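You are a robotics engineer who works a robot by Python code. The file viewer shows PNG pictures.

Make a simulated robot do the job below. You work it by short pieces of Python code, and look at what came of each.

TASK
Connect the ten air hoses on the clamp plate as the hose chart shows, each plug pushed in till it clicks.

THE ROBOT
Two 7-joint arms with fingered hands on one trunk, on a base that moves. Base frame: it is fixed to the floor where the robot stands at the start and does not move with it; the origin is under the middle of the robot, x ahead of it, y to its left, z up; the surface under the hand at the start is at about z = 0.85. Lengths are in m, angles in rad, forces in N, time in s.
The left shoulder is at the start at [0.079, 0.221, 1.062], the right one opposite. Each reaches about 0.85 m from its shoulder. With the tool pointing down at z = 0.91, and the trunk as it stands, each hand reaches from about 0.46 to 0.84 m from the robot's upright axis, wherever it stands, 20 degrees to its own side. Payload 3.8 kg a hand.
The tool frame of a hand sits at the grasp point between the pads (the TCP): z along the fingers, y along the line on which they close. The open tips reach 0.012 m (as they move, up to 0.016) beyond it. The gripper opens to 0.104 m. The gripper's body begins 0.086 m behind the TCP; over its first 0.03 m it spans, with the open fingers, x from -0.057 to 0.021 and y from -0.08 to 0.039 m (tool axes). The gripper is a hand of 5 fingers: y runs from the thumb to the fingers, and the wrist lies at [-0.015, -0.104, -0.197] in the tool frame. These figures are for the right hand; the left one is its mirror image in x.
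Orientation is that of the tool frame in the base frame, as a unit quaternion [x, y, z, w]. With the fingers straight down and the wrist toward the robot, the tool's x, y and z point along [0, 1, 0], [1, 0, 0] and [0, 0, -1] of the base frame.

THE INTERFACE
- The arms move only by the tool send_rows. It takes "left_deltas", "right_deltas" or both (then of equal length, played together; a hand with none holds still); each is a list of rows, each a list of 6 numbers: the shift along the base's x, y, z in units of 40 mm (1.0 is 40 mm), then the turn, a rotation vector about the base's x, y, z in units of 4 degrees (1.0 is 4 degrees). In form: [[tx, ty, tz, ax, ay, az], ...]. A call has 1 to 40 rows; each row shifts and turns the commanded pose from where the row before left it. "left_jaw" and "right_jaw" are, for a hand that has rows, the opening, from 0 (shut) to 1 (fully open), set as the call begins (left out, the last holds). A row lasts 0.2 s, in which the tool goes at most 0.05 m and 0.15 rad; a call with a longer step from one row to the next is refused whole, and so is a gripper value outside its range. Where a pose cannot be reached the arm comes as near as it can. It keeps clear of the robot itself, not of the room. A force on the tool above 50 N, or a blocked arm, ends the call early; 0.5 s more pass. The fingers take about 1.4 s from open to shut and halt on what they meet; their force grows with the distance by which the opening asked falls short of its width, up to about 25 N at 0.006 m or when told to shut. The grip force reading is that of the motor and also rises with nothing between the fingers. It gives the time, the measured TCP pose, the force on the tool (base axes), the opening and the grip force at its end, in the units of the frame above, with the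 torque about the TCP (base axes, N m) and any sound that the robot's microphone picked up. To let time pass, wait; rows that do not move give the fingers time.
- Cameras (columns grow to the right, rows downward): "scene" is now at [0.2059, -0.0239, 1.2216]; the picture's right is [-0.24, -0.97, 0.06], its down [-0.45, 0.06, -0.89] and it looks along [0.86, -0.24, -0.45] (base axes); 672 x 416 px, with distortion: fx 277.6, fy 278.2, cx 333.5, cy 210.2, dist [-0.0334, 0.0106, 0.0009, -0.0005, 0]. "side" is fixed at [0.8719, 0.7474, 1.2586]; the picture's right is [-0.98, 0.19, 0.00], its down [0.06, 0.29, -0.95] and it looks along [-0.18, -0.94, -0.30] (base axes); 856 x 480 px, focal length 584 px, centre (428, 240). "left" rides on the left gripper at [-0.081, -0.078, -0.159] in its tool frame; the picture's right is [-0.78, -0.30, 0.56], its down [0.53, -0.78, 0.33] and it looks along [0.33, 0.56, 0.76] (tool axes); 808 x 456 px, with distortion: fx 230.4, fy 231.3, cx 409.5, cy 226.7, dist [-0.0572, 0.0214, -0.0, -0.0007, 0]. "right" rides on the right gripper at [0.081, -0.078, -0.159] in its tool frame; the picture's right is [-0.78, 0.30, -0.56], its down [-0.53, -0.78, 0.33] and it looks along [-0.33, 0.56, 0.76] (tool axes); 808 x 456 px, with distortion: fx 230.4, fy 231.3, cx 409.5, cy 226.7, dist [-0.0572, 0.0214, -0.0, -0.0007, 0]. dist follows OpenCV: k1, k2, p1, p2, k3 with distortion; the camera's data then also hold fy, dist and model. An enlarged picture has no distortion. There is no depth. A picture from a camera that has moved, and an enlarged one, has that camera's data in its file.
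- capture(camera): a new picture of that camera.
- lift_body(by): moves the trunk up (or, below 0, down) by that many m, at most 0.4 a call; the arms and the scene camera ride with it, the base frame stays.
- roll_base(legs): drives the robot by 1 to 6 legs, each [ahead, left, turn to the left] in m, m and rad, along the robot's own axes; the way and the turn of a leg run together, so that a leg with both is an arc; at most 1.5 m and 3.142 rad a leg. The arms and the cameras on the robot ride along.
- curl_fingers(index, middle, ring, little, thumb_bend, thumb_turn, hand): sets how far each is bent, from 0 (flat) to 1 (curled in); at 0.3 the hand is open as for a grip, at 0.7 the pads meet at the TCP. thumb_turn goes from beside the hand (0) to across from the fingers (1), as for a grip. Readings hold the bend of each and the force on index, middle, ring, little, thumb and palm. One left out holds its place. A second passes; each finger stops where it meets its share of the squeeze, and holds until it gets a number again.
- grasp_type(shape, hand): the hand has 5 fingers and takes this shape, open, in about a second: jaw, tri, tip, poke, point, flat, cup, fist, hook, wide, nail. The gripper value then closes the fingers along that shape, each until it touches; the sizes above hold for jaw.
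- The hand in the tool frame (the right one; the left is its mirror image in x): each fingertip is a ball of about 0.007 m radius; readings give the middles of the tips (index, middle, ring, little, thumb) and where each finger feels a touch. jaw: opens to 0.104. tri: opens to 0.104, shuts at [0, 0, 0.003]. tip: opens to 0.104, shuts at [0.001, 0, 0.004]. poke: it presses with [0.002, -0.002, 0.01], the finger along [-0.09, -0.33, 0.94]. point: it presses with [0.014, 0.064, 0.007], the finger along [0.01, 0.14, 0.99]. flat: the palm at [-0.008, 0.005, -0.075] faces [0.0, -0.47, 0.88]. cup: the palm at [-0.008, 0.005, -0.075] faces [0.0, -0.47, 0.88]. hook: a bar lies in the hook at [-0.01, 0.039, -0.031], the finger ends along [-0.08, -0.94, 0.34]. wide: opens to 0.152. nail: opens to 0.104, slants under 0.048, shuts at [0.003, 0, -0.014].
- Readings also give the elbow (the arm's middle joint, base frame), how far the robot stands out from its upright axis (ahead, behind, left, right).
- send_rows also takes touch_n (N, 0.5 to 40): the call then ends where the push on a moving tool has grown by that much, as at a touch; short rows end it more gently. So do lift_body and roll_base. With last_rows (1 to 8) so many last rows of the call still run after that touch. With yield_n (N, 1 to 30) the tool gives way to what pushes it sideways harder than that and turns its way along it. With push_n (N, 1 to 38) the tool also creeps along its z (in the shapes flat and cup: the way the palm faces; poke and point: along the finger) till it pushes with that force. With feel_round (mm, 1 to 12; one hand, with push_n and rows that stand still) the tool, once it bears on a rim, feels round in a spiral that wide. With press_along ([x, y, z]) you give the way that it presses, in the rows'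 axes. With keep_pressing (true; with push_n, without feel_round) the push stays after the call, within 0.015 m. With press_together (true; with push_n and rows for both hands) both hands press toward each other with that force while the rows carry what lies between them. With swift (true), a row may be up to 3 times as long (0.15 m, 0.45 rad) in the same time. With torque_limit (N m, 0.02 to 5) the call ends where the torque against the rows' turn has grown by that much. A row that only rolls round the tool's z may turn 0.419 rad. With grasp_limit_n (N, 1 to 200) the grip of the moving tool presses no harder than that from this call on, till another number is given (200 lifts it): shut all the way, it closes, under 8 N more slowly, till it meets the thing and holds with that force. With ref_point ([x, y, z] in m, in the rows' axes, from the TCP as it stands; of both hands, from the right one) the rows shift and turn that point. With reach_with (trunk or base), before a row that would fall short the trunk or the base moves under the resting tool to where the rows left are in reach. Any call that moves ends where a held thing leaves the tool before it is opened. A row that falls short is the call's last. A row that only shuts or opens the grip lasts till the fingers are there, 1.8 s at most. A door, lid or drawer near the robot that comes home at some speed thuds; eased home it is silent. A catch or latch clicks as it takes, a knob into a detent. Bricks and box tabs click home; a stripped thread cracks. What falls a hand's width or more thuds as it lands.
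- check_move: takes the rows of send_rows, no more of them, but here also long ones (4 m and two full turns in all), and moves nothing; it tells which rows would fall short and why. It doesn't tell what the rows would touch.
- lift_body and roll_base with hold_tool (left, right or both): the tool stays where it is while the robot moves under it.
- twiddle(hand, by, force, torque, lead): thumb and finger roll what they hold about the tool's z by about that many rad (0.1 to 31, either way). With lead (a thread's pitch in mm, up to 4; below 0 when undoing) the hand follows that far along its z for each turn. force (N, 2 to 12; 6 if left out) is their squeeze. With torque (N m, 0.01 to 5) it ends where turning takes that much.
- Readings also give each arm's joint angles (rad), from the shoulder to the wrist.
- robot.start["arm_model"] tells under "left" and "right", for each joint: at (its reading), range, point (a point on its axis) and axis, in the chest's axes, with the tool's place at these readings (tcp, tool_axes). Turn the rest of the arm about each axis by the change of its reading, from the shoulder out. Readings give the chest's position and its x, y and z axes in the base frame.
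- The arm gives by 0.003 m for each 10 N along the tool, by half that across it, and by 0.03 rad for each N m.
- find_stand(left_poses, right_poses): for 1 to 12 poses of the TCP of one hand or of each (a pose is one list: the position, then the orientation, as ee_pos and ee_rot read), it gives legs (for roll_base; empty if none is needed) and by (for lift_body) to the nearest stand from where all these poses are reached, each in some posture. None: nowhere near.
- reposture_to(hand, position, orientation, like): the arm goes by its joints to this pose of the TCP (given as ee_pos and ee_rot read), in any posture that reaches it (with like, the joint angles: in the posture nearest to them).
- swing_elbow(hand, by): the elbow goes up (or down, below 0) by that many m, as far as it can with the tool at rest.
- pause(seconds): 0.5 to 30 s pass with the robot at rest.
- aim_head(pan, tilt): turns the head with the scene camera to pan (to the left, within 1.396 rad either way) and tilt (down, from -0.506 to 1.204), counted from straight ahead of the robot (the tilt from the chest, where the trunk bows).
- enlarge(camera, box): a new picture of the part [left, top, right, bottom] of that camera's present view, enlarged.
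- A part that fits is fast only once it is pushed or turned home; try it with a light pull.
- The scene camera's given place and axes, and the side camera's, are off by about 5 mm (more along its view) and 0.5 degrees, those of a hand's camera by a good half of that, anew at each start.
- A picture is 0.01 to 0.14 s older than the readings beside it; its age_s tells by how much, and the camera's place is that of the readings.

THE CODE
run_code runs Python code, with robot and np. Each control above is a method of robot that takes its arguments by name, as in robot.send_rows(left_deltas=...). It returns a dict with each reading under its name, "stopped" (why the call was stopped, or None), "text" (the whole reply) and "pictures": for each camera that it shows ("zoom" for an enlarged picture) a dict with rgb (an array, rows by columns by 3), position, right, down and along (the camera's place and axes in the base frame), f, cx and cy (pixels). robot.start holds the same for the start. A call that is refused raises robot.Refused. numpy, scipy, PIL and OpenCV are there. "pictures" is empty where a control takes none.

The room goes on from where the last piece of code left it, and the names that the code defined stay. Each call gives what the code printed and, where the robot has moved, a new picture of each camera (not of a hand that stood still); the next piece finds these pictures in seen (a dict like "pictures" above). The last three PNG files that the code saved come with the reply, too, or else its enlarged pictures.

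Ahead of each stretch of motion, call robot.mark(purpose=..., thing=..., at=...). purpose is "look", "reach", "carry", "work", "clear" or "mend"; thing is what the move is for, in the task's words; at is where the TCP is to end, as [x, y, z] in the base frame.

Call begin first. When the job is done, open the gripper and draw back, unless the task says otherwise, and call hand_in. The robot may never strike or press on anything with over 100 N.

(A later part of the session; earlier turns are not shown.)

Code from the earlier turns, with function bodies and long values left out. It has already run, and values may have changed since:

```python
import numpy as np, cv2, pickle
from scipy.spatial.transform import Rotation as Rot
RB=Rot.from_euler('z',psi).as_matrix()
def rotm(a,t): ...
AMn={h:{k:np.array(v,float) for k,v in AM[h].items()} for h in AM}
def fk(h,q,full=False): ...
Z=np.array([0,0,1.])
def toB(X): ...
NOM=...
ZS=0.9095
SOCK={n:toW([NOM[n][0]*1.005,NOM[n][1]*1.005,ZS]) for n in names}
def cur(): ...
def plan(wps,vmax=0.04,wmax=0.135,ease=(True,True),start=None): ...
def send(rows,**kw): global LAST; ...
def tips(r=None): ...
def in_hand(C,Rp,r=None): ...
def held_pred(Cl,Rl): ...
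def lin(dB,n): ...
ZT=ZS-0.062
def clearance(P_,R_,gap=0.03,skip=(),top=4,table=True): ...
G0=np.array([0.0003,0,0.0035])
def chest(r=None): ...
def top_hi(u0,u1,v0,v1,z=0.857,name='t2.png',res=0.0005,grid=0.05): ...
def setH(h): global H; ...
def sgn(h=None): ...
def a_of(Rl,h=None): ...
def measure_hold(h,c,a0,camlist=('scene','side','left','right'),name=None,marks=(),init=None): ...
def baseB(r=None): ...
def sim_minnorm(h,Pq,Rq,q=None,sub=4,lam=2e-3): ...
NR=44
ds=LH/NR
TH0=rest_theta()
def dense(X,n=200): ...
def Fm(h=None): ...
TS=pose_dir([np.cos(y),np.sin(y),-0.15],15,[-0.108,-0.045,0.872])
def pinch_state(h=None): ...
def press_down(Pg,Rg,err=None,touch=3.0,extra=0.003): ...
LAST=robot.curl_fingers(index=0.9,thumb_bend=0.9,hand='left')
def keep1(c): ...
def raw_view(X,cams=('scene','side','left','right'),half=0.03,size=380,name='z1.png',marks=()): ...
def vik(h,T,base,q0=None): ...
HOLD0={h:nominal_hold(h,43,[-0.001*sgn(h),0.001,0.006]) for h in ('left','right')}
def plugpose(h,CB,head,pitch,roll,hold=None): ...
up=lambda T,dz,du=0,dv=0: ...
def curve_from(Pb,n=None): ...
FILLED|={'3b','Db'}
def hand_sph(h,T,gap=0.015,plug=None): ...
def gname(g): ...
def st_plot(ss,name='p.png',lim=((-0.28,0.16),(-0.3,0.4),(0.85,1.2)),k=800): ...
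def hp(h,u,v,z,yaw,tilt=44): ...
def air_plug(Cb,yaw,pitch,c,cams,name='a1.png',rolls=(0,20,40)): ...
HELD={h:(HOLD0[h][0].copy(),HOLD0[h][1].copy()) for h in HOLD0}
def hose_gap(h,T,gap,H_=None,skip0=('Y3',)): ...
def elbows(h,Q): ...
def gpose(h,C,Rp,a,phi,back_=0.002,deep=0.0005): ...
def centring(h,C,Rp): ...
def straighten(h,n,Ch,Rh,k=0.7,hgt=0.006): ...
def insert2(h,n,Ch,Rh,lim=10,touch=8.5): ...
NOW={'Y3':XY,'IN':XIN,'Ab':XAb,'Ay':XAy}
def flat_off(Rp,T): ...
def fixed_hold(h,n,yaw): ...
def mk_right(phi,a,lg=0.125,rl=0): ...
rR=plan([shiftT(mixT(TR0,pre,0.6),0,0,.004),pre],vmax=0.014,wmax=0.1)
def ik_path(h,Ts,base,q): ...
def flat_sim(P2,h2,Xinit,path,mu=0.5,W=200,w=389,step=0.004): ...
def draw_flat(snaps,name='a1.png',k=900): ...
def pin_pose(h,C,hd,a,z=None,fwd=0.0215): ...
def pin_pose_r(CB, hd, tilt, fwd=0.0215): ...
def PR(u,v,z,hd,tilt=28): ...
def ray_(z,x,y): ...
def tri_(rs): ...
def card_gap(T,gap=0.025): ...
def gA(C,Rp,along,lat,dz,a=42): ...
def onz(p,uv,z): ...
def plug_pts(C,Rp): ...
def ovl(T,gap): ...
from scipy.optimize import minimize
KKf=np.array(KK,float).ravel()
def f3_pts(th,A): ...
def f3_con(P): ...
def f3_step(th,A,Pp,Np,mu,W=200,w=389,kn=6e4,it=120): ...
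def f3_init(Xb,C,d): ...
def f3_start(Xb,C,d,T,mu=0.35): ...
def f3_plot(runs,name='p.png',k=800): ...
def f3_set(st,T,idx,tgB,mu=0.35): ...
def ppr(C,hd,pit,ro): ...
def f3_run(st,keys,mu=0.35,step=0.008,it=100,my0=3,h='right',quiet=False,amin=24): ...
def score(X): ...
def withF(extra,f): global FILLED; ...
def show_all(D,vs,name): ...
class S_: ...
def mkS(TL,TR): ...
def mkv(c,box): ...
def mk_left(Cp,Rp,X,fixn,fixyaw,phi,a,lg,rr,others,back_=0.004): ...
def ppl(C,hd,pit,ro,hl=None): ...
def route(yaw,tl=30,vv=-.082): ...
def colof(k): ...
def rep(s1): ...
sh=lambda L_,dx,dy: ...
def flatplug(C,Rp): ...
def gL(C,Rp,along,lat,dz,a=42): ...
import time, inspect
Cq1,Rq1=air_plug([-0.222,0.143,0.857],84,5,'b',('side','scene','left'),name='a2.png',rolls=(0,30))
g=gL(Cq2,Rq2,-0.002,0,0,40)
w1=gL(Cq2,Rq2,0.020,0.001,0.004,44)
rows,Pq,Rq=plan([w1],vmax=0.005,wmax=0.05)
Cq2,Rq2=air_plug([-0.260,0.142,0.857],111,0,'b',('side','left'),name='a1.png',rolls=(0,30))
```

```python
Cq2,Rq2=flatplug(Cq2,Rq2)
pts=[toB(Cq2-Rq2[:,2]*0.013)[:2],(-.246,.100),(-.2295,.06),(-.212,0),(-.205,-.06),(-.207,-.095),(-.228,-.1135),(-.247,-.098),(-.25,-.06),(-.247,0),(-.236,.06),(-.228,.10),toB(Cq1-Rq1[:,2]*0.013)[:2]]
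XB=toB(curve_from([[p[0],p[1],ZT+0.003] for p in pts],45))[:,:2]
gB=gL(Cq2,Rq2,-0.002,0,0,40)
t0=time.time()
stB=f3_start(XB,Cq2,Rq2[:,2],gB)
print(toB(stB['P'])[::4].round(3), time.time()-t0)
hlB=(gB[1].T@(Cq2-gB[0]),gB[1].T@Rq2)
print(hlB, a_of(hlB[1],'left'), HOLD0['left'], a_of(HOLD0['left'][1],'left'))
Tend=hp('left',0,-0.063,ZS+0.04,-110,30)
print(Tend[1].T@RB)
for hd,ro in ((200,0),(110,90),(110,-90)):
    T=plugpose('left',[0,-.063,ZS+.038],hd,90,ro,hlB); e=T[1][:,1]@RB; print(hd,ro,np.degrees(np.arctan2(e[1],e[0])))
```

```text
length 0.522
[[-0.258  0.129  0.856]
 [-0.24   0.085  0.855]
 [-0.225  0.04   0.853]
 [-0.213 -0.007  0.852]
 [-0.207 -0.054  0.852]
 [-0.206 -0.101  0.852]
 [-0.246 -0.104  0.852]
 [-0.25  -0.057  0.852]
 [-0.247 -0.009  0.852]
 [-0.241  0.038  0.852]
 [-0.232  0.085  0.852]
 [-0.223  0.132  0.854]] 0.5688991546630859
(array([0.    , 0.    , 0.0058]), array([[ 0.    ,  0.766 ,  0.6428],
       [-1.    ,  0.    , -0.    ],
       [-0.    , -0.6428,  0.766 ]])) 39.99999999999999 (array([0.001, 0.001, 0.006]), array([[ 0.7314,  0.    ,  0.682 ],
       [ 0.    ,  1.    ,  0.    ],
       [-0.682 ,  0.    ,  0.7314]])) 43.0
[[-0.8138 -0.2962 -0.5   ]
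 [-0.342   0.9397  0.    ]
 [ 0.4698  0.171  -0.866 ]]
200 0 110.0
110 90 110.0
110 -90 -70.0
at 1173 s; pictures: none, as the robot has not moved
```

```python
def PB(C,hd,pit,ro): return plugpose('left',C,hd,pit,ro,hlB)
def hand_hose(r,Pq,Rq):
    out=[]
    for P_,R_,X in list(zip(Pq,Rq,r['sn']))[::max(1,len(Pq)//8)]+[(Pq[-1],Rq[-1],r['sn'][-1])]:
        S=hand_sph('left',(P_,R_),0.015); D=X[3:45]; d=np.linalg.norm(S[:,None,:3]-D[None],axis=2)-S[:,3:4]-0.003; i=np.unravel_index(d.argmin(),d.shape); out.append((round(float(d.min())*1000),gname(S[i[0],4])))
    return out
c0=toB(Cq2)
cands={
 'A':[PB(c0+[0,0,.025],112,3,0),PB([-.235,.10,.925],112,25,30),PB([-.16,.02,.96],110,60,65),PB([-.07,-.04,.965],110,85,88),PB([0,-.063,ZS+.038],110,90,90)],
 'B':[PB(c0+[0,0,.025],112,3,0),PB([-.235,.10,.925],105,20,35),PB([-.16,.03,.96],85,50,85),PB([-.07,-.035,.965],70,80,120),PB([0,-.063,ZS+.038],70,90,130)],
 'C':[PB(c0+[0,0,.025],112,3,0),PB([-.22,.125,.915],100,12,35),PB([-.13,.08,.955],70,35,85),PB([-.06,-.01,.965],50,75,135),PB([0,-.063,ZS+.038],50,90,150)],
}
runs=[]
for k,keys in cands.items():
    t0=time.time(); print(k)
    r_=f3_run(stB,keys,h='left',my0=5); runs.append(r_)
    rows,Pq,Rq=plan(keys,vmax=0.008,wmax=0.08,ease=(False,False),start=gB)
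    print('  hose-hand',hand_hose(r_,Pq,Rq)); Q=sim_minnorm('left',Pq,Rq); print('  q min',Q.min(0).round(2),'max',Q.max(0).round(2),time.time()-t0)
    print('  My',r_['M'][::max(1,len(r_['M'])//10),1].round())
f3_plot(runs)
print(AMn['left']['range'].T)
```

```text
A
  free plug [-0.146  0.009  0.854] hd 115 pitch 2 U [-0.091 -0.242  0.852] M [-0.  6. -3.] a [40, 50, 66, 79, 95, 124, 147, 179, -142, -113, -112] pin [0.44 0.16 0.88] tilt 152
  hose-hand [(13, 'Lidx'), (28, 'Lth'), (33, 'Lth'), (35, 'Lth'), (36, 'Lth'), (37, 'Lth'), (37, 'Lth'), (37, 'Lth'), (38, 'Lth'), (38, 'Lth')]
  q min [ 0.04 -0.05 -0.33  1.13 -0.81 -1.87  0.46] max [ 0.95  0.95 -0.12  2.25 -0.07 -1.67  2.16] 10.842671394348145
  My [ 3.  7.  6.  6.  6.  7.  8.  6.  8.  9. 14.  5.]
B
  free plug [-0.183  0.062  0.854] hd 135 pitch 2 U [-0.065 -0.174  0.856] M [ 9.  5. 15.] a [40, 49, 63, 73, 74, 74, 96, 122, 127, 128, 128] pin [-0.94 -0.34 -0.03] tilt 88
  hose-hand [(13, 'Lidx'), (28, 'Lth'), (33, 'Lth'), (34, 'Lth'), (31, 'Lth'), (31, 'Lth'), (35, 'Lth'), (36, 'Lth'), (35, 'Lth'), (34, 'Lth')]
  q min [-0.07 -0.09 -0.33  1.13 -0.86 -1.77  0.46] max [ 0.94  0.97 -0.12  2.29 -0.07 -1.49  2.14] 8.805897235870361
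  My [4. 6. 6. 6. 5. 3. 4. 9. 9. 6. 6. 5.]
C
  free plug [-0.208  0.12   0.854] hd 109 pitch -3 U [-0.199 -0.127  0.906] M [  4. -23.   3.] a [40, 47, 52, 53, 53, 53, 25, 24, 24, 24, 24] pin [ 0.26  0.09 -0.96] tilt 16
  hose-hand [(13, 'Lidx'), (27, 'Lth'), (28, 'Lth'), (26, 'Lth'), (24, 'Lth'), (21, 'Lth'), (-10, 'Lth'), (0, 'LpalmL'), (-5, 'LpalmL'), (-7, 'LpalmL')]
  q min [-0.15 -0.12 -0.3   1.13 -0.95 -1.77  0.46] max [ 0.94  1.   -0.09  2.21 -0.07 -1.01  2.12] 9.95148777961731
  My [  3.   6.   5.   5.   3.  -1.  -5. -11. -19. -22. -23. -23.]
[[-1.1519 -0.4014 -2.5656  0.0349 -2.8623 -2.0071 -3.002 ]
 [ 2.9671  2.5656  2.5656  2.5133  2.8623  2.0071  3.002 ]]
at 1173 s; pictures: p.png
```

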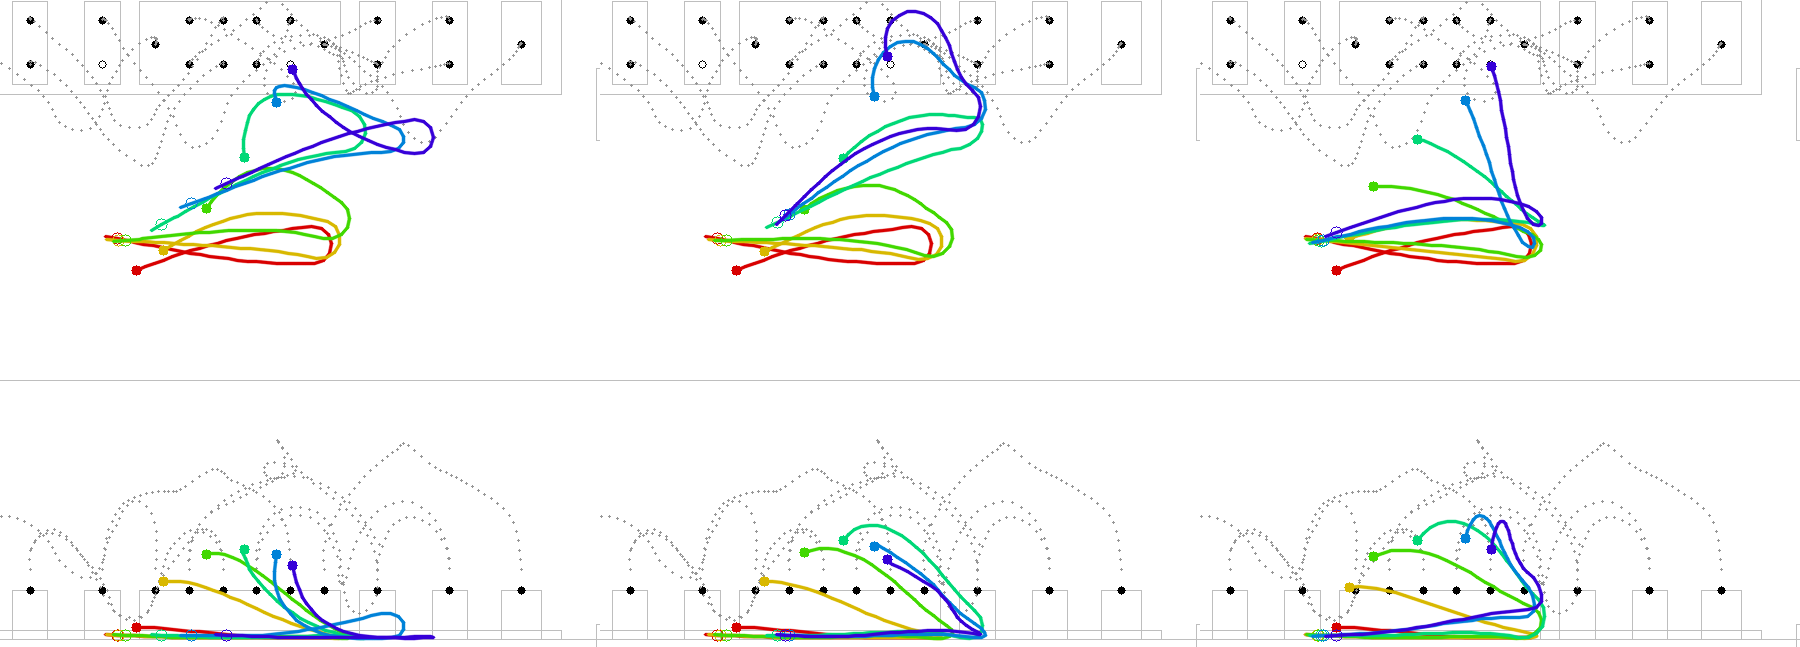

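```python
def f4_step(th,A,Pp,Np,mu,S,W=200,w=340,kn=6e4,it=120):
    wt=np.r_[np.full(NR+1,w*ds),W/2,W/2,0]; sc=1/np.sqrt(1+np.arange(NR+1)[::-1].repeat(3)**2*0.6)
    near=np.linalg.norm(Pp[:,None]-S[None,:,:3],axis=2).min(0)<S[:,3]+0.04; S=S[near]
    def E_(x):
        t=(x*sc).reshape(-1,3); P,Rs=f3_pts(t,A); dd=(t-TH0).ravel(); e=0.5*dd@(KKf*dd)+wt@(P[:,2]-ZT); G=np.zeros_like(P); G[:,2]+=wt
        pen,n=f3_con(P); e+=0.5*kn*(pen**2).sum(); G-=kn*(pen[...,None]*n).sum(1)
        if len(S):
            for f_ in (0,0.5):
                Q=P[1:30]*(1-f_)+P[2:31]*f_; D=Q[:,None]-S[None,:,:3]; dn=np.linalg.norm(D,axis=2); p2=np.maximum(S[None,:,3]+0.003-dn,0); e+=0.5*kn*(p2**2).sum(); g_=-kn*((p2/dn)[...,None]*D).sum(1); G[1:30]+=g_*(1-f_); G[2:31]+=g_*f_
        D=(P-Pp)*[1,1,0]; nn=np.sqrt((D*D).sum(1)+0.0004**2); e+=mu*Np@nn; G+=D*(mu*Np/nn)[:,None]
        Fc=np.cumsum(G[::-1],0)[::-1]; Mc=np.cumsum(np.cross(P,G)[::-1],0)[::-1]; tq=Mc[1:NR+2]-np.cross(P[:NR+1],Fc[1:NR+2]); tl=np.einsum('iab,ia->ib',Rs,tq)
        tl=tl+0.5*np.cross(t,tl)+np.cross(t,np.cross(t,tl))/6
        return e,(KKf*dd+tl.ravel())*sc
    x=minimize(E_,th.ravel()/sc,jac=True,method='L-BFGS-B',options=dict(maxiter=it,maxcor=30)).x; th=(x*sc).reshape(-1,3); P,Rs=f3_pts(th,A); pen,n=f3_con(P)
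    return th,P,kn*(pen*np.maximum(n[...,2],0)).sum(1),Rs
def f4_run(st,keys,mu=0.35,step=0.007,it=100,my0=5,h='left',amin=15,w=340,quiet=False):
    th,P,N,T,Al=st['th'],st['P'],st['N'],st['T'],st['Al']; rows,Pq,Rq=plan(keys,vmax=step,wmax=step/0.1,ease=(False,False),start=T); M=[]; sn=[]; aa=[]; Ts=[]; g0=G0*[sgn(h),1,1]; af=lambda Al:np.degrees(np.arctan2(sgn(h)*Al[1][0,2],-Al[1][2,2]))
    for i,(P_,R_) in enumerate(list(zip(Pq,Rq))+[(Pq[-1],Rq[-1])]*6):
        A=(P_+R_@Al[0],R_@Al[1]); S=hand_sph(h,(P_,R_),0.015); th,P,N2,Rs=f4_step(th.copy(),A,P,N,mu,S,it=it,w=w); N=0.5*(N+N2); m=(Rs[0]@(KKf[:3]*(th[0]-TH0[0])))@R_; M.append(m); sn.append(P); Ts.append((P_,R_))
        if abs(m[1])>my0:
            dq=np.clip(0.02*(m[1]-np.sign(m[1])*my0),-0.06,0.06)
            if sgn(h)*dq>0: dq=sgn(h)*min(abs(dq),max(0,np.radians(af(Al)-amin)))
            Q=rotm([0,1,0],dq+1e-9); Al2=(g0+Q@(Al[0]-g0),Q@Al[1]); th=th.copy(); th[0]=Rot.from_matrix((R_@Al2[1]).T@Rs[0]).as_rotvec(); Al=Al2
        aa.append(af(Al))
    dB=Rs[-1][:,2]@RB; pin=-(Rq[-1]@Al[1][:,2])@RB; M=np.array(M)
    if not quiet: print('  free plug',toB(P[-3]*.5+P[-2]*.5).round(3),'hd %.0f pitch %.0f'%(np.degrees(np.arctan2(dB[1],dB[0])),np.degrees(np.arcsin(dB[2]))),'U',toB(P[22]).round(3),'M',M[-1].round(),'a',np.round(aa[::max(1,len(aa)//9)]+[aa[-1]]).astype(int).tolist(),'pin',pin.round(2),'tilt %.0f'%np.degrees(np.arccos(-pin[2])),'My',M[::max(1,len(M)//9),1].round().astype(int).tolist())
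    return dict(th=th,P=P,N=N,T=(Pq[-1],Rq[-1]),Al=Al,sn=sn,M=M,Ts=Ts)
def f4_plot(rs,name='p.png',idx=-1,lim=((-0.3,0.1),(-0.3,0.25),(0.84,1.18))):
    st_plot([({'left':r['Ts'][i]},dict({'4b':r['sn'][i]},**{('1r' if k=='IN' else '3y' if k=='Y3' else '9w' if k=='G' else k):v for k,v in NOW.items() if k in('Ab','Ay','3b','3y')})) for r,i in rs],name,lim=lim)
TE=hp('left',0,-0.063,ZS+0.04,-110,26)
cands={
 'C':[PB(c0+[0,0,.025],112,3,0),PB([-.22,.125,.915],100,12,35),PB([-.13,.08,.955],70,35,85),PB([-.06,-.01,.965],50,75,135),TE],
 'D':[PB(c0+[0,0,.025],112,3,0),PB([-.22,.125,.915],100,5,40),PB([-.14,.07,.945],72,22,90),PB([-.07,-.01,.96],55,55,130),TE],
 'E':[PB(c0+[0,0,.025],112,3,0),PB([-.22,.115,.91],103,0,40),PB([-.15,.04,.935],80,10,85),PB([-.08,-.04,.96],60,45,122),TE],
}
runs={}
for k,keys in cands.items():
    t0=time.time(); print(k); runs[k]=f4_run(stB,keys); print(time.time()-t0)
f4_plot([(runs[k],-1) for k in runs])
```

```text
C
  free plug [-0.134 -0.013  0.855] hd 122 pitch -6 U [-0.027 -0.251  0.916] M [-17.  -5.  11.] a [40, 45, 49, 49, 49, 49, 30, 30, 30, 29, 29] pin [-0.05 -0.02 -1.  ] tilt 3 My [3, 6, 5, 4, 0, -5, -7, -4, -5, -5]
15.965572357177734
D
  free plug [-0.139 -0.016  0.855] hd 124 pitch -6 U [-0.027 -0.251  0.916] M [-17.  -5.  11.] a [40, 43, 44, 44, 44, 39, 29, 29, 29, 29, 29] pin [-0.05 -0.02 -1.  ] tilt 3 My [3, 5, 5, 3, -1, -7, -4, -4, -4, -5]
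16.35287380218506
E
  free plug [-0.151 -0.024  0.855] hd 127 pitch -6 U [-0.026 -0.252  0.917] M [-17.  -5.  11.] a [40, 41, 41, 41, 41, 41, 31, 30, 30, 29, 29, 29] pin [-0.05 -0.02 -1.  ] tilt 3 My [3, 5, 5, 3, 1, -4, -7, -4, -5, -5, -5]
15.302098989486694
at 1173 s; pictures: p.png
```

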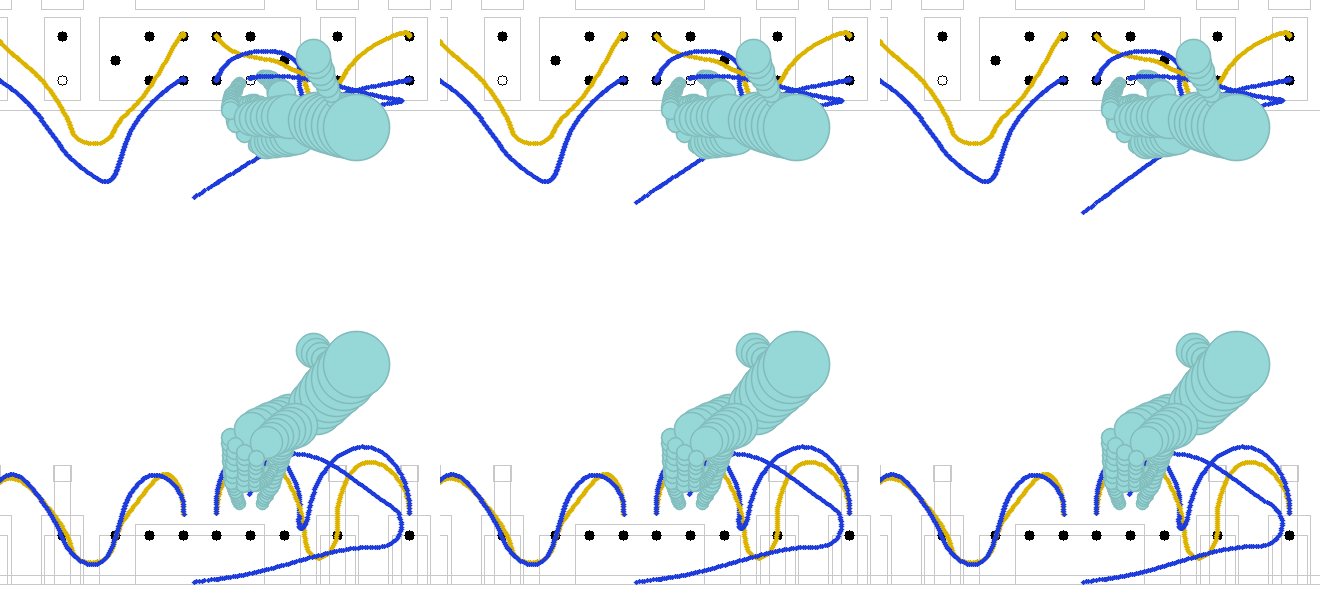

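```python
src=inspect.getsource(f4_step).replace('P[1:30]','P[1:44]').replace('P[2:31]','P[2:45]').replace('G[1:30]','G[1:44]').replace('G[2:31]','G[2:45]').replace('+0.04; S=S[near]','+0.025; S=S[near]')
exec(src)
def obst(keys=('3b','3y','G','Ab','Ay','IN'),r=0.0045):
    o=np.vstack([np.c_[dense(NOW[k],100),np.full(100,r),np.zeros(100)] for k in keys])
    pl=np.vstack([np.c_[SOCK[n]+np.outer([.007,.014,.021],Z),np.full(3,.008),np.zeros(3)] for n in FILLED])
    return np.vstack([o,pl])
OB=obst()
def f4_run(st,keys,mu=0.35,step=0.007,it=100,my0=5,h='left',amin=15,w=340,quiet=False,fixed=False,gap=0.015,OB_=None,hand=True):
    OB_=OB if OB_ is None else OB_
    th,P,N,T,Al=st['th'],st['P'],st['N'],st['T'],st['Al']; rows,Pq,Rq=plan(keys,vmax=step,wmax=step/0.1,ease=(False,False),start=T); M=[]; sn=[]; aa=[]; Ts=[]; g0=G0*[sgn(h),1,1]; af=lambda Al:np.degrees(np.arctan2(sgn(h)*Al[1][0,2],-Al[1][2,2]))
    A=(T[0]+T[1]@Al[0],T[1]@Al[1])
    for i,(P_,R_) in enumerate(list(zip(Pq,Rq))+[(Pq[-1],Rq[-1])]*6):
        if not fixed: A=(P_+R_@Al[0],R_@Al[1])
        S=np.vstack([hand_sph(h,(P_,R_),gap),OB_]) if hand else OB_; th,P,N2,Rs=f4_step(th.copy(),A,P,N,mu,S,it=it,w=w); N=0.5*(N+N2); m=(Rs[0]@(KKf[:3]*(th[0]-TH0[0])))@R_; M.append(m); sn.append(P); Ts.append((P_,R_))
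        if abs(m[1])>my0 and not fixed:
            dq=np.clip(0.02*(m[1]-np.sign(m[1])*my0),-0.06,0.06)
            if sgn(h)*dq>0: dq=sgn(h)*min(abs(dq),max(0,np.radians(af(Al)-amin)))
            Q=rotm([0,1,0],dq+1e-9); Al2=(g0+Q@(Al[0]-g0),Q@Al[1]); th=th.copy(); th[0]=Rot.from_matrix((R_@Al2[1]).T@Rs[0]).as_rotvec(); Al=Al2
        aa.append(af(Al))
    dB=Rs[-1][:,2]@RB; pin=-(Rq[-1]@Al[1][:,2])@RB; M=np.array(M)
    if not quiet: print('  free plug',toB(P[-3]*.5+P[-2]*.5).round(3),'hd %.0f pitch %.0f'%(np.degrees(np.arctan2(dB[1],dB[0])),np.degrees(np.arcsin(dB[2]))),'U',toB(P[22]).round(3),'M',M[-1].round(),'a',np.round(aa[::max(1,len(aa)//9)]+[aa[-1]]).astype(int).tolist(),'pin',pin.round(2),'tilt %.0f'%np.degrees(np.arccos(-pin[2])),'My',M[::max(1,len(M)//9),1].round().astype(int).tolist())
    return dict(th=th,P=P,N=N,T=(Pq[-1],Rq[-1]),Al=Al,sn=sn,M=M,Ts=Ts,A=A,Rs=Rs)
t0=time.time()
TS=hp('left',0,-0.063,ZS+0.015,-110,26)
rD=f4_run(stB,cands['D']+[TS],step=0.006)
print(time.time()-t0)
rR=f4_run(rD,[hp('left',-0.02,-0.066,ZS+0.05,-110,30),hp('left',-0.08,-0.04,ZS+0.09,-105,35),hp('left',-0.15,0.03,ZS+0.11,-90,20)],fixed=True,gap=0.022,step=0.006)
print(time.time()-t0)
f4_plot([(rD,len(rD['sn'])*2//3),(rD,-1),(rR,-1)])
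```

```text
Traceback (most recent call last):
  File "code639", line 24, in <module>
    TS=hp('left',0,-0.063,ZS+0.015,-110,26)
  File "code404", line 60, in hp
    def hp(h,u,v,z,yaw,tilt=44): return hand_pt(h,[u,v,z],yaw,tilt)
                                        ~~~~~~~^^^^^^^^^^^^^^^^^^^^
  File "code263", line 6, in hand_pt
    P_,R_=hand_at(h,'IN',yaw,tilt,[0,0,0]); return P_-SOCK['IN']+toW(B),R_
                                                                 ~~~^^^
  File "code10", line 3, in toW
    def toW(X): return np.asarray(X)@RB.T+OB
                       ~~~~~~~~~~~~~~~~~~^~~
ValueError: operands could not be broadcast together with shapes (3,) (654,5)
at 1173 s; pictures: none, as the robot has not moved
```

```python
OBS_=OB
OB=Cq2-c0@RB.T
print(OB, toB(SOCK['4b']), toB(SOCK['AIR']), toB(cur()[0]), baseB())
import types,dis
mine=['PB','TE','TS','cands','runs','stB','gB','hlB','XB','pts','obst','src','c0','new','vs','allX','Gi','Gn','s_','w_','a','b','c','d','g','r','T','e','Q','w1','Rn','ti','til','tn','Ca','Ra','t0','keys','k','n','yaw','tilt','rows','OBS_','el','err','mg','q']
def gl(code):
    s={i.argval for i in dis.get_instructions(code) if i.opname in('LOAD_GLOBAL','LOAD_NAME')}
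    for c_ in code.co_consts:
        if isinstance(c_,types.CodeType): s|=gl(c_)
    return s
for nm_,f_ in list(globals().items()):
    if isinstance(f_,types.FunctionType) and f_.__globals__ is globals():
        hit=gl(f_.__code__)&set(mine)
        if hit: print(nm_,hit)
```

```text
[ 0.8409 -0.2182  0.    ] [-0.     -0.063   0.9108] [0.025  0.352  0.9108] [-0.2701  0.1587  0.8651] [-0.6831 -0.3261 -0.658 ]
lie {'obst'}
try2 {'obst'}
go2 {'obst'}
goj {'obst'}
score {'vs'}
PB {'hlB'}
at 1173 s; pictures: none, as the robot has not moved
```

```python
def f4_run(st,keys,mu=0.35,step=0.007,it=100,my0=5,h='left',amin=15,w=340,quiet=False,fixed=False,gap=0.015,ob=None,hand=True):
    ob=OBS_ if ob is None else ob
    th,P,N,T,Al=st['th'],st['P'],st['N'],st['T'],st['Al']; rows,Pq,Rq=plan(keys,vmax=step,wmax=step/0.1,ease=(False,False),start=T); M=[]; sn=[]; aa=[]; Ts=[]; g0=G0*[sgn(h),1,1]; af=lambda Al:np.degrees(np.arctan2(sgn(h)*Al[1][0,2],-Al[1][2,2]))
    A=(T[0]+T[1]@Al[0],T[1]@Al[1])
    for i,(P_,R_) in enumerate(list(zip(Pq,Rq))+[(Pq[-1],Rq[-1])]*6):
        if not fixed: A=(P_+R_@Al[0],R_@Al[1])
        S=np.vstack([hand_sph(h,(P_,R_),gap),ob]) if hand else ob; th,P,N2,Rs=f4_step(th.copy(),A,P,N,mu,S,it=it,w=w); N=0.5*(N+N2); m=(Rs[0]@(KKf[:3]*(th[0]-TH0[0])))@R_; M.append(m); sn.append(P); Ts.append((P_,R_))
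        if abs(m[1])>my0 and not fixed:
            dq=np.clip(0.02*(m[1]-np.sign(m[1])*my0),-0.06,0.06)
            if sgn(h)*dq>0: dq=sgn(h)*min(abs(dq),max(0,np.radians(af(Al)-amin)))
            Q=rotm([0,1,0],dq+1e-9); Al2=(g0+Q@(Al[0]-g0),Q@Al[1]); th=th.copy(); th[0]=Rot.from_matrix((R_@Al2[1]).T@Rs[0]).as_rotvec(); Al=Al2
        aa.append(af(Al))
    dB=Rs[-1][:,2]@RB; pin=-(Rq[-1]@Al[1][:,2])@RB; M=np.array(M)
    if not quiet: print('  free plug',toB(P[-3]*.5+P[-2]*.5).round(3),'hd %.0f pitch %.0f'%(np.degrees(np.arctan2(dB[1],dB[0])),np.degrees(np.arcsin(dB[2]))),'U',toB(P[22]).round(3),'M',M[-1].round(),'a',np.round(aa[::max(1,len(aa)//9)]+[aa[-1]]).astype(int).tolist(),'pin',pin.round(2),'tilt %.0f'%np.degrees(np.arccos(-pin[2])),'My',M[::max(1,len(M)//9),1].round().astype(int).tolist())
    return dict(th=th,P=P,N=N,T=(Pq[-1],Rq[-1]),Al=Al,sn=sn,M=M,Ts=Ts,A=A,Rs=Rs)
t0=time.time()
TS=hp('left',0,-0.063,ZS+0.015,-110,26)
rD=f4_run(stB,cands['D']+[TS],step=0.006)
print(time.time()-t0)
rR=f4_run(rD,[hp('left',-0.02,-0.066,ZS+0.05,-110,30),hp('left',-0.08,-0.04,ZS+0.09,-105,35),hp('left',-0.15,0.03,ZS+0.11,-90,20)],fixed=True,gap=0.022,step=0.006)
print(time.time()-t0)
f4_plot([(rD,len(rD['sn'])*2//3),(rD,-1),(rR,-1)])
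```

```text
free plug [-0.143 -0.014  0.856] hd 119 pitch -9 U [-0.067 -0.248  0.953] M [-13.  -2.   9.] a [40, 43, 44, 44, 44, 29, 29, 29, 29, 29, 29] pin [-0.05 -0.02 -1.  ] tilt 3 My [3, 5, 5, 2, -4, -5, -3, -4, -3, -2]
21.145036935806274
  free plug [-0.137 -0.02   0.855] hd 119 pitch -6 U [-0.054 -0.259  0.929] M [-16.  -8.   9.] a [29, 29, 29, 29, 29, 29, 29, 29, 29, 29, 29, 29] pin [-0.16  0.   -0.99] tilt 9 My [-3, -9, -13, -13, -12, -12, -11, -10, -9, -8, -8]
25.54537606239319
at 1173 s; pictures: p.png
```

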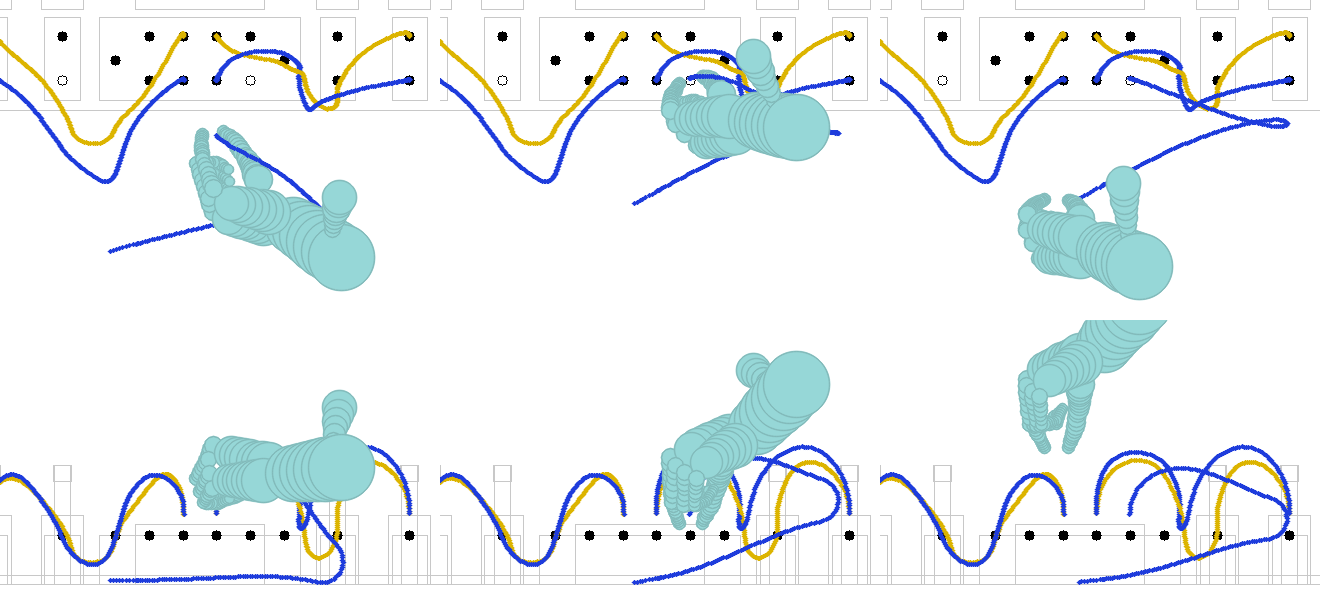

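```python
setH('left')
keysD=[PB(c0+[0,0,.025],112,3,0),PB([-.225,.12,.918],100,5,40),PB([-.155,.06,.945],72,22,90),PB([-.075,-.025,.962],55,55,130),hp('left',-0.003,-0.063,ZS+0.04,-110,28)]
rows,Pq,Rq=plan(keysD,vmax=0.02,wmax=0.1,start=gB)
Q=sim_minnorm('left',Pq,Rq)
for i in range(0,len(Pq),2):
    print(i,toB(Pq[i]).round(3),Q[i].round(2),clearance(Pq[i],Rq[i],0.015,top=2),{k:v for k,v in hose_gap('left',(Pq[i],Rq[i]),0.015).items() if v[0]<12})
print(len(rows), Q[-1].round(2))
```

```text
0 [-0.261  0.137  0.869] [ 0.17  0.93 -0.3   2.03 -0.12 -1.75  0.48] [(0.0097, 'table', 'idxT'), (0.0193, 'table', 'th1')] {}
2 [-0.26   0.137  0.89 ] [ 0.09  0.97 -0.22  2.12 -0.12 -1.72  0.54] [(0.0302, 'table', 'thT'), (0.0393, 'table', 'th1')] {}
4 [-0.253  0.132  0.901] [-0.01  1.   -0.2   2.18 -0.26 -1.63  0.69] [(0.038, 'table', 'thT'), (0.0456, 'table', 'th1')] {}
6 [-0.241  0.125  0.911] [-0.07  1.01 -0.22  2.2  -0.45 -1.55  0.85] [(0.0457, 'table', 'thT'), (0.0511, 'table', 'th1')] {}
8 [-0.229  0.117  0.92 ] [-0.09  0.99 -0.27  2.18 -0.66 -1.49  1.01] [(0.0475, 'table', 'camE'), (0.0521, 'table', 'thT')] {}
10 [-0.217  0.108  0.927] [-0.12  0.97 -0.27  2.17 -0.78 -1.42  1.2 ] [(0.0533, 'table', 'camE'), (0.0572, 'table', 'thT')] {}
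12 [-0.203  0.097  0.933] [-0.12  0.94 -0.27  2.14 -0.89 -1.36  1.4 ] [(0.0604, 'table', 'camE'), (0.0618, 'table', 'thT')] {}
14 [-0.189  0.084  0.938] [-0.1   0.89 -0.3   2.09 -1.03 -1.31  1.61] [(0.0483, 'table', 'wristE'), (0.0662, 'table', 'thT')] {}
16 [-0.174  0.071  0.943] [-0.05  0.83 -0.34  2.02 -1.17 -1.28  1.82] [(0.0309, 'table', 'wristE'), (0.0706, 'table', 'thT')] {}
18 [-0.159  0.057  0.947] [ 0.01  0.77 -0.39  1.93 -1.3  -1.27  2.04] [(0.0127, 'table', 'wristE'), (0.075, 'table', 'thT')] {}
20 [-0.141  0.037  0.952] [ 0.11  0.63 -0.41  1.9  -1.26 -1.3   2.04] [(0.0294, 'table', 'wristE'), (0.0814, 'table', 'thT')] {}
22 [-0.123  0.016  0.958] [ 0.2   0.5  -0.42  1.86 -1.22 -1.34  2.06] [(0.0481, 'table', 'wristE'), (0.0882, 'table', 'thT')] {}
24 [-0.105 -0.005  0.962] [ 0.29  0.38 -0.42  1.81 -1.19 -1.39  2.1 ] [(0.0678, 'table', 'wristE'), (0.0782, 'valves', 'thT')] {}
26 [-0.086 -0.023  0.964] [ 0.38  0.26 -0.41  1.74 -1.15 -1.42  2.16] [(0.0637, 'valves', 'thT'), (0.0661, 'plug3b', 'thT')] {}
28 [-0.068 -0.035  0.964] [ 0.49  0.14 -0.36  1.66 -1.07 -1.5   2.1 ] [(0.0513, 'plug3b', 'thT'), (0.0517, 'valves', 'thT')] {}
30 [-0.05  -0.045  0.963] [ 0.63  0.03 -0.3   1.54 -1.   -1.6   2.01] [(0.0392, 'plug3b', 'idxT'), (0.0424, 'valves', 'thT')] {'G': (7, 'Lcam')}
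32 [-0.033 -0.054  0.96 ] [ 0.78 -0.06 -0.22  1.36 -0.94 -1.69  1.97] [(0.0237, 'plug3b', 'idxT'), (0.037, 'valves', 'thT')] {'G': (-2, 'Lwrist')}
34 [-0.014 -0.061  0.956] [ 0.97 -0.12 -0.12  1.11 -0.87 -1.76  1.98] [(0.0137, 'plug3b', 'idxT'), (0.0274, 'plugAUX', 'thT')] {'1y': (9, 'LpalmI'), 'G': (-26, 'Lwrist')}
36 [-0.005 -0.064  0.954] [ 1.09 -0.13 -0.06  0.94 -0.83 -1.77  2.  ] [(0.0134, 'plug3b', 'idx0'), (0.0182, 'plugAUX', 'th0')] {'1y': (-2, 'LpalmI'), 'G': (-21, 'Lwrist')}
37 [ 1.09 -0.13 -0.06  0.94 -0.83 -1.77  2.  ]
at 1173 s; pictures: none, as the robot has not moved
```

```python
keysD=[PB(c0+[0,0,.025],112,3,0),PB([-.225,.12,.925],99,12,38),PB([-.155,.06,.965],70,34,88),PB([-.078,-.025,.972],52,62,133),hp('left',-0.003,-0.063,ZS+0.04,-110,28)]
rows,Pq,Rq=plan(keysD,vmax=0.02,wmax=0.1,start=gB)
Q=sim_minnorm('left',Pq,Rq); c_,C_=chest()
for i in range(0,len(Pq),3):
    el=toB(c_+C_@fk('left',Q[i],True)[2][3])
    print(i,toB(Pq[i]).round(3),Q[i].round(2),'elbow',el.round(2),clearance(Pq[i],Rq[i],0.015,top=2),{k:v for k,v in hose_gap('left',(Pq[i],Rq[i]),0.015).items() if v[0]<12})
for my0 in (3,8):
    rD=f4_run(stB,keysD,step=0.007,my0=my0)
f4_plot([(rD,len(rD['sn'])*3//8),(rD,len(rD['sn'])*5//8),(rD,-1)])
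```

```text
0 [-0.261  0.137  0.869] [ 0.17  0.93 -0.3   2.03 -0.12 -1.75  0.48] elbow [-0.6   0.12  0.99] [(0.0097, 'table', 'idxT'), (0.0193, 'table', 'th1')] {}
3 [-0.257  0.135  0.897] [ 0.02  0.99 -0.17  2.16 -0.15 -1.66  0.62] elbow [-0.62  0.14  1.01] [(0.036, 'table', 'thT'), (0.045, 'table', 'th1')] {}
6 [-0.24   0.125  0.917] [-0.11  1.   -0.12  2.24 -0.35 -1.52  0.85] elbow [-0.64  0.14  1.01] [(0.0513, 'table', 'thT'), (0.0583, 'table', 'th1')] {}
9 [-0.221  0.112  0.933] [-0.18  0.97 -0.11  2.24 -0.57 -1.39  1.1 ] elbow [-0.66  0.13  1.01] [(0.0649, 'table', 'thT'), (0.0697, 'table', 'th1')] {}
12 [-0.2    0.095  0.949] [-0.19  0.9  -0.09  2.23 -0.69 -1.28  1.35] elbow [-0.66  0.12  0.99] [(0.0788, 'table', 'thT'), (0.0827, 'table', 'th1')] {}
15 [-0.178  0.075  0.962] [-0.14  0.8  -0.13  2.18 -0.86 -1.18  1.61] elbow [-0.66  0.1   0.97] [(0.0911, 'table', 'thT'), (0.092, 'table', 'wristE')] {}
18 [-0.154  0.051  0.969] [-0.03  0.67 -0.2   2.09 -1.02 -1.15  1.85] elbow [-0.64  0.07  0.94] [(0.0772, 'table', 'wristE'), (0.0982, 'table', 'thT')] {}
21 [-0.126  0.019  0.972] [ 0.16  0.45 -0.29  2.   -1.03 -1.27  1.89] elbow [-0.6   0.01  0.91] [(0.0955, 'table', 'wristE'), (0.1039, 'valves', 'thT')] {}
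24 [-0.098 -0.014  0.974] [ 0.32  0.25 -0.32  1.88 -1.05 -1.38  1.98] elbow [-0.55 -0.04  0.9 ] [(0.0811, 'valves', 'thT'), (0.0815, 'plug3b', 'thT')] {}
27 [-0.069 -0.036  0.974] [ 0.51  0.07 -0.28  1.7  -1.01 -1.52  1.98] elbow [-0.5  -0.1   0.92] [(0.0559, 'plug3b', 'thT'), (0.0611, 'valves', 'thT')] {}
30 [-0.038 -0.052  0.966] [ 0.76 -0.07 -0.19  1.42 -0.94 -1.68  1.93] elbow [-0.44 -0.14  0.96] [(0.0302, 'plug3b', 'idxT'), (0.0439, 'valves', 'thT')] {'G': (8, 'Lwrist')}
33 [-0.009 -0.063  0.955] [ 1.04 -0.14 -0.06  1.01 -0.87 -1.76  1.98] elbow [-0.39 -0.15  1.03] [(0.0134, 'plug3b', 'idxT'), (0.0218, 'plugAUX', 'thT')] {'1y': (1, 'LpalmI'), 'G': (-23, 'Lwrist')}
  free plug [-0.144 -0.017  0.855] hd 125 pitch -6 U [-0.027 -0.251  0.913] M [-18.  -3.  10.] a [40, 52, 61, 67, 67, 61, 37, 28, 27, 27, 27] pin [ 0.02  0.01 -1.  ] tilt 1 My [3, 5, 4, 3, 0, -5, -12, -3, -3, -3]
  free plug [-0.145 -0.016  0.855] hd 125 pitch -6 U [-0.027 -0.249  0.914] M [-15.  -8.  12.] a [40, 40, 40, 40, 40, 40, 33, 33, 33, 33, 33] pin [-0.09 -0.03 -1.  ] tilt 5 My [3, 7, 7, 5, -1, -8, -7, -7, -7, -8]
at 1173 s; pictures: p.png
```

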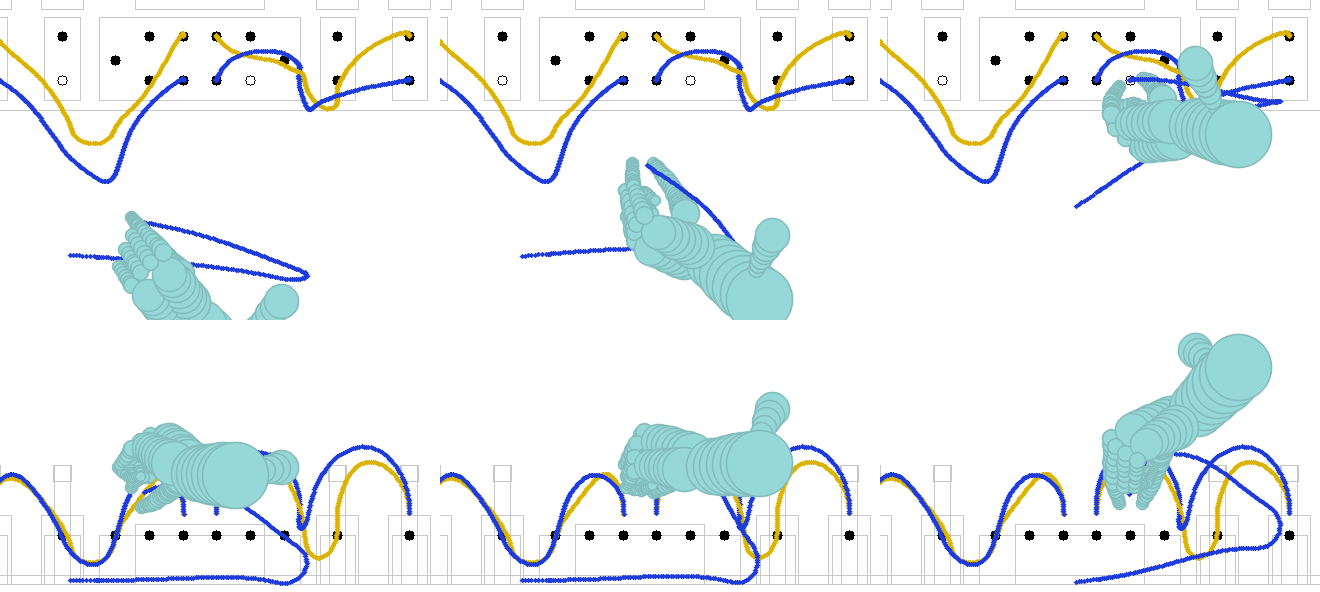

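```python
setH('left')
g=gL(Cq2,Rq2,-0.002,0,0,40); hv=up(g,0.0045)
rows,Pq,Rq=plan([hv],vmax=0.006,wmax=0.05)
r=send(rows+[[0]*6],touch_n=4)
err=cur()[0]-hv[0]; print((err@RB).round(4))
keep1('left')
Cx,Rx=air_plug(toB(Cq2),112,0,'b',('side','left'),name='a1.png',rolls=(0,))
o=centring('left',Cx,Rx)
if not r['stopped'] and np.linalg.norm(Cx-Cq2)<0.0025:
    e,T=press_down(g[0]-Z*0.0005,g[1],err,touch=5.5,extra=0.005)
    ok=abs(e[1])<0.003 and abs(e[0])<0.003 and T[:,2].max()<ZT+0.0118
    print(ok)
    if ok:
        F=Fm(); r=send(lin([-0.6*e[0],-0.6*e[1],-max(0.0008,(7.5-F[2])/2000)],1)+[[0]*6]*6,jaw=0.0,grasp_limit_n=22); pinch_state(); print('  tips',toB(tips()).round(4).tolist(),LAST.get('left_touch'))
        HELD['left']=in_hand(Cq2+Z*0.0007,Rq2)
        keep1('left'); raw_view(Cq2,cams=('side','left'),half=0.035,size=480)
```

```text
t 1174.4 stop: None | tcpB [-0.2598  0.1348  0.8643] F [ 0.  -0.5  0.2] gap 0.0219 ff [0.1, 0.1, 0.1, 0.1, 0.0, 0.0] q [ 0.18  0.91 -0.33  2.01 -0.16 -1.76  0.47] []
[ 0.0015 -0.0024 -0.0002]
   [-0.2626  0.1408  0.8569] yaw 110.5 pitch -0.8 roll 5.7 [59, 38] [-0.  -0.1  0.1  0. ] 0.54
  plug centre from the tips (mm): outward 4.9 along pin 3.7 across -0.3
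t 1176.0 stop: stopped in row 5 (left hand): the force on the tool changed by as much as was asked; the commanded pose now lies on the row's line, as far along as the tool got | tcpB [-0.2617  0.1369  0.8594] F [-0.7 -0.5  1.4] gap 0.0232 ff [1.2, 0.0, 0.1, 0.0, 1.3, 0.0] q [ 0.17  0.93 -0.32  2.01 -0.14 -1.74  0.5 ] []
  off [-0.0004 -0.0003 -0.0001] tips [[-0.2465, 0.1472, 0.8569], [-0.2803, 0.1321, 0.8584]]
True
t 1177.8 stop: None | tcpB [-0.2595  0.1377  0.8607] F [1.3 1.4 8. ] gap 0.0108 ff [26.0, 0.0, 0.1, 0.1, 17.9, 0.0] q [ 0.17  0.93 -0.33  2.01 -0.16 -1.74  0.5 ] []
   left pinch: tips dx -0.0009 dy 0.0235 dz 0.0018 force 26.0 17.9
  tips [[-0.2485, 0.1449, 0.8578], [-0.27, 0.1354, 0.8593]] [[-0.0007, 0.0109, 0.0058], None, None, None, [-0.001, -0.0059, 0.0028]]
at 1178 s; pictures: scene, left, side, a1.png, z1.png
```

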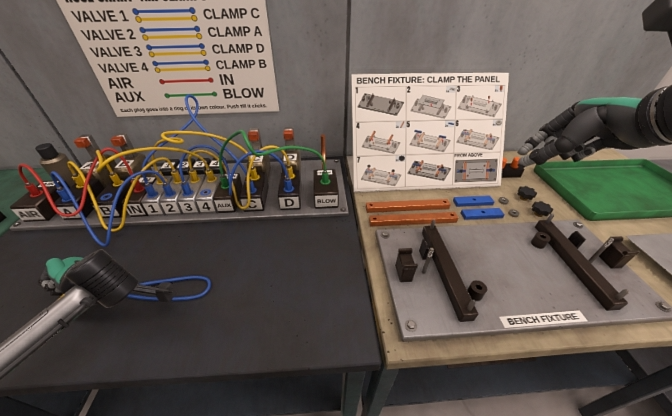

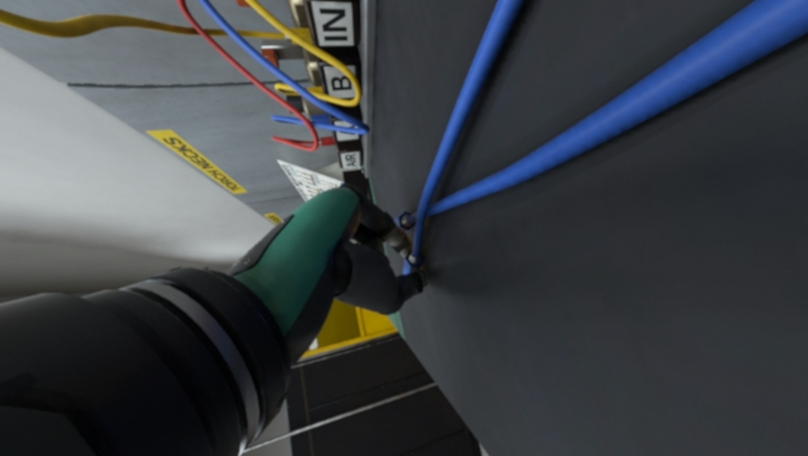

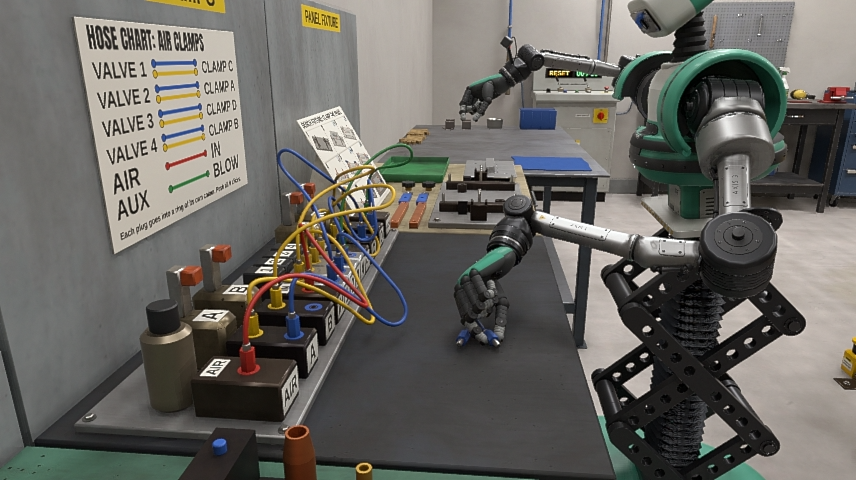

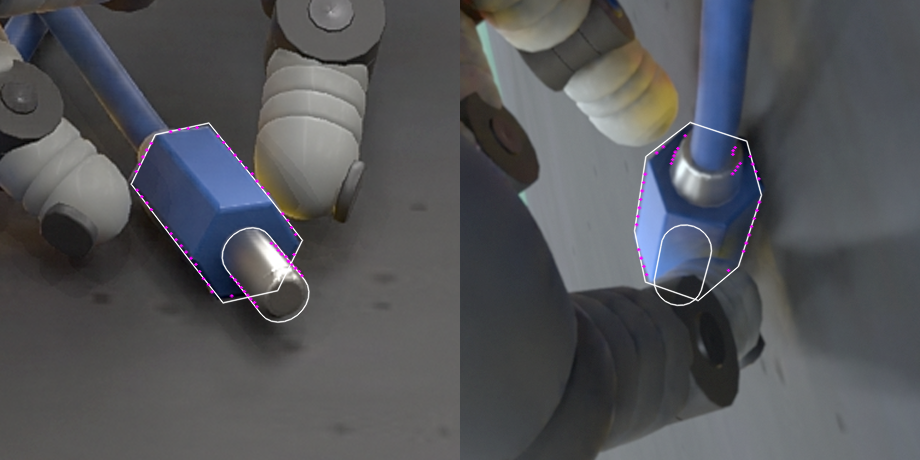

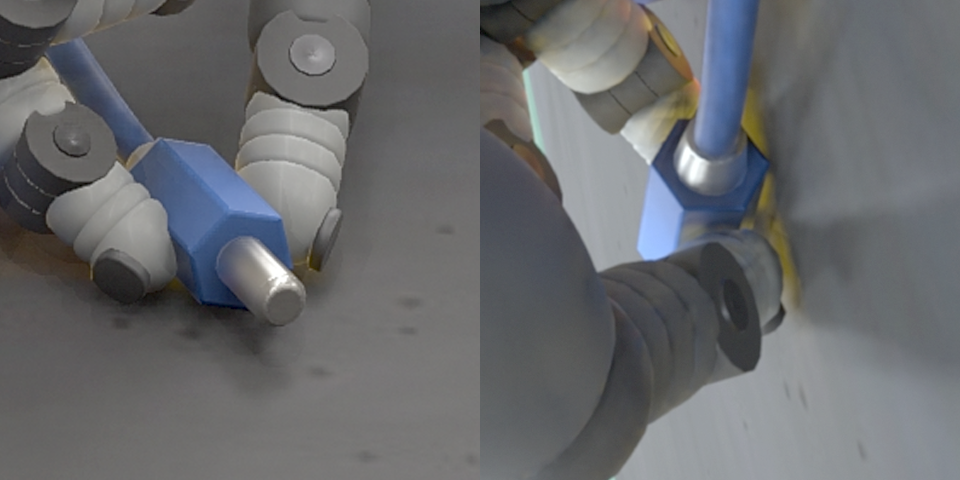

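```python
robot.mark(purpose='carry',thing='blue hose plug to the blue socket of valve 4',at=[float(x) for x in keysD[-1][0]-Z*0.025])
r=send(lin([0,0,0.006],2)+lin([0,0,0.016],2)+[[0]*6],jaw=0.0,grasp_limit_n=18); pinch_state()
r=send([[0]*6],jaw=0.0,grasp_limit_n=12); pinch_state()
keep1('left')
Ch,Rh=measure_hold('left','b',40,camlist=('side','left'),init=held_pred(*HELD['left']))
centring('left',Ch,Rh)
```

```text
t 1179.0 stop: None | tcpB [-0.2609  0.1385  0.8787] F [ 0.3 -0.  -0.2] gap 0.0127 ff [7.0, 0.0, 0.1, 0.0, 6.9, 0.0] q [ 0.19  0.94 -0.3   2.04 -0.12 -1.78  0.46] []
   left pinch: tips dx -0.0010 dy 0.0243 dz 0.0018 force 7.0 6.9
t 1179.7 stop: None | tcpB [-0.2609  0.1384  0.8784] F [-0.1  0.  -0.1] gap 0.0106 ff [5.3, 0.0, 0.0, 0.1, 5.3, 0.1] q [ 0.19  0.94 -0.31  2.04 -0.12 -1.78  0.46] []
   left pinch: tips dx -0.0017 dy 0.0248 dz 0.0006 force 5.3 5.3
held: Cl [-0.0001  0.0016  0.0032] a -43.2 side 2.7 axisB [-0.3322  0.9417  0.0542] tipB [-0.2695  0.1676  0.8778] grip at -0.0005 [44, 37] [-0.4 -0.1  0.2  0.4] 0.54
  plug centre from the tips (mm): outward -0.5 along pin -0.1 across 2.5
at 1180 s; pictures: scene, left, side, left.png
```

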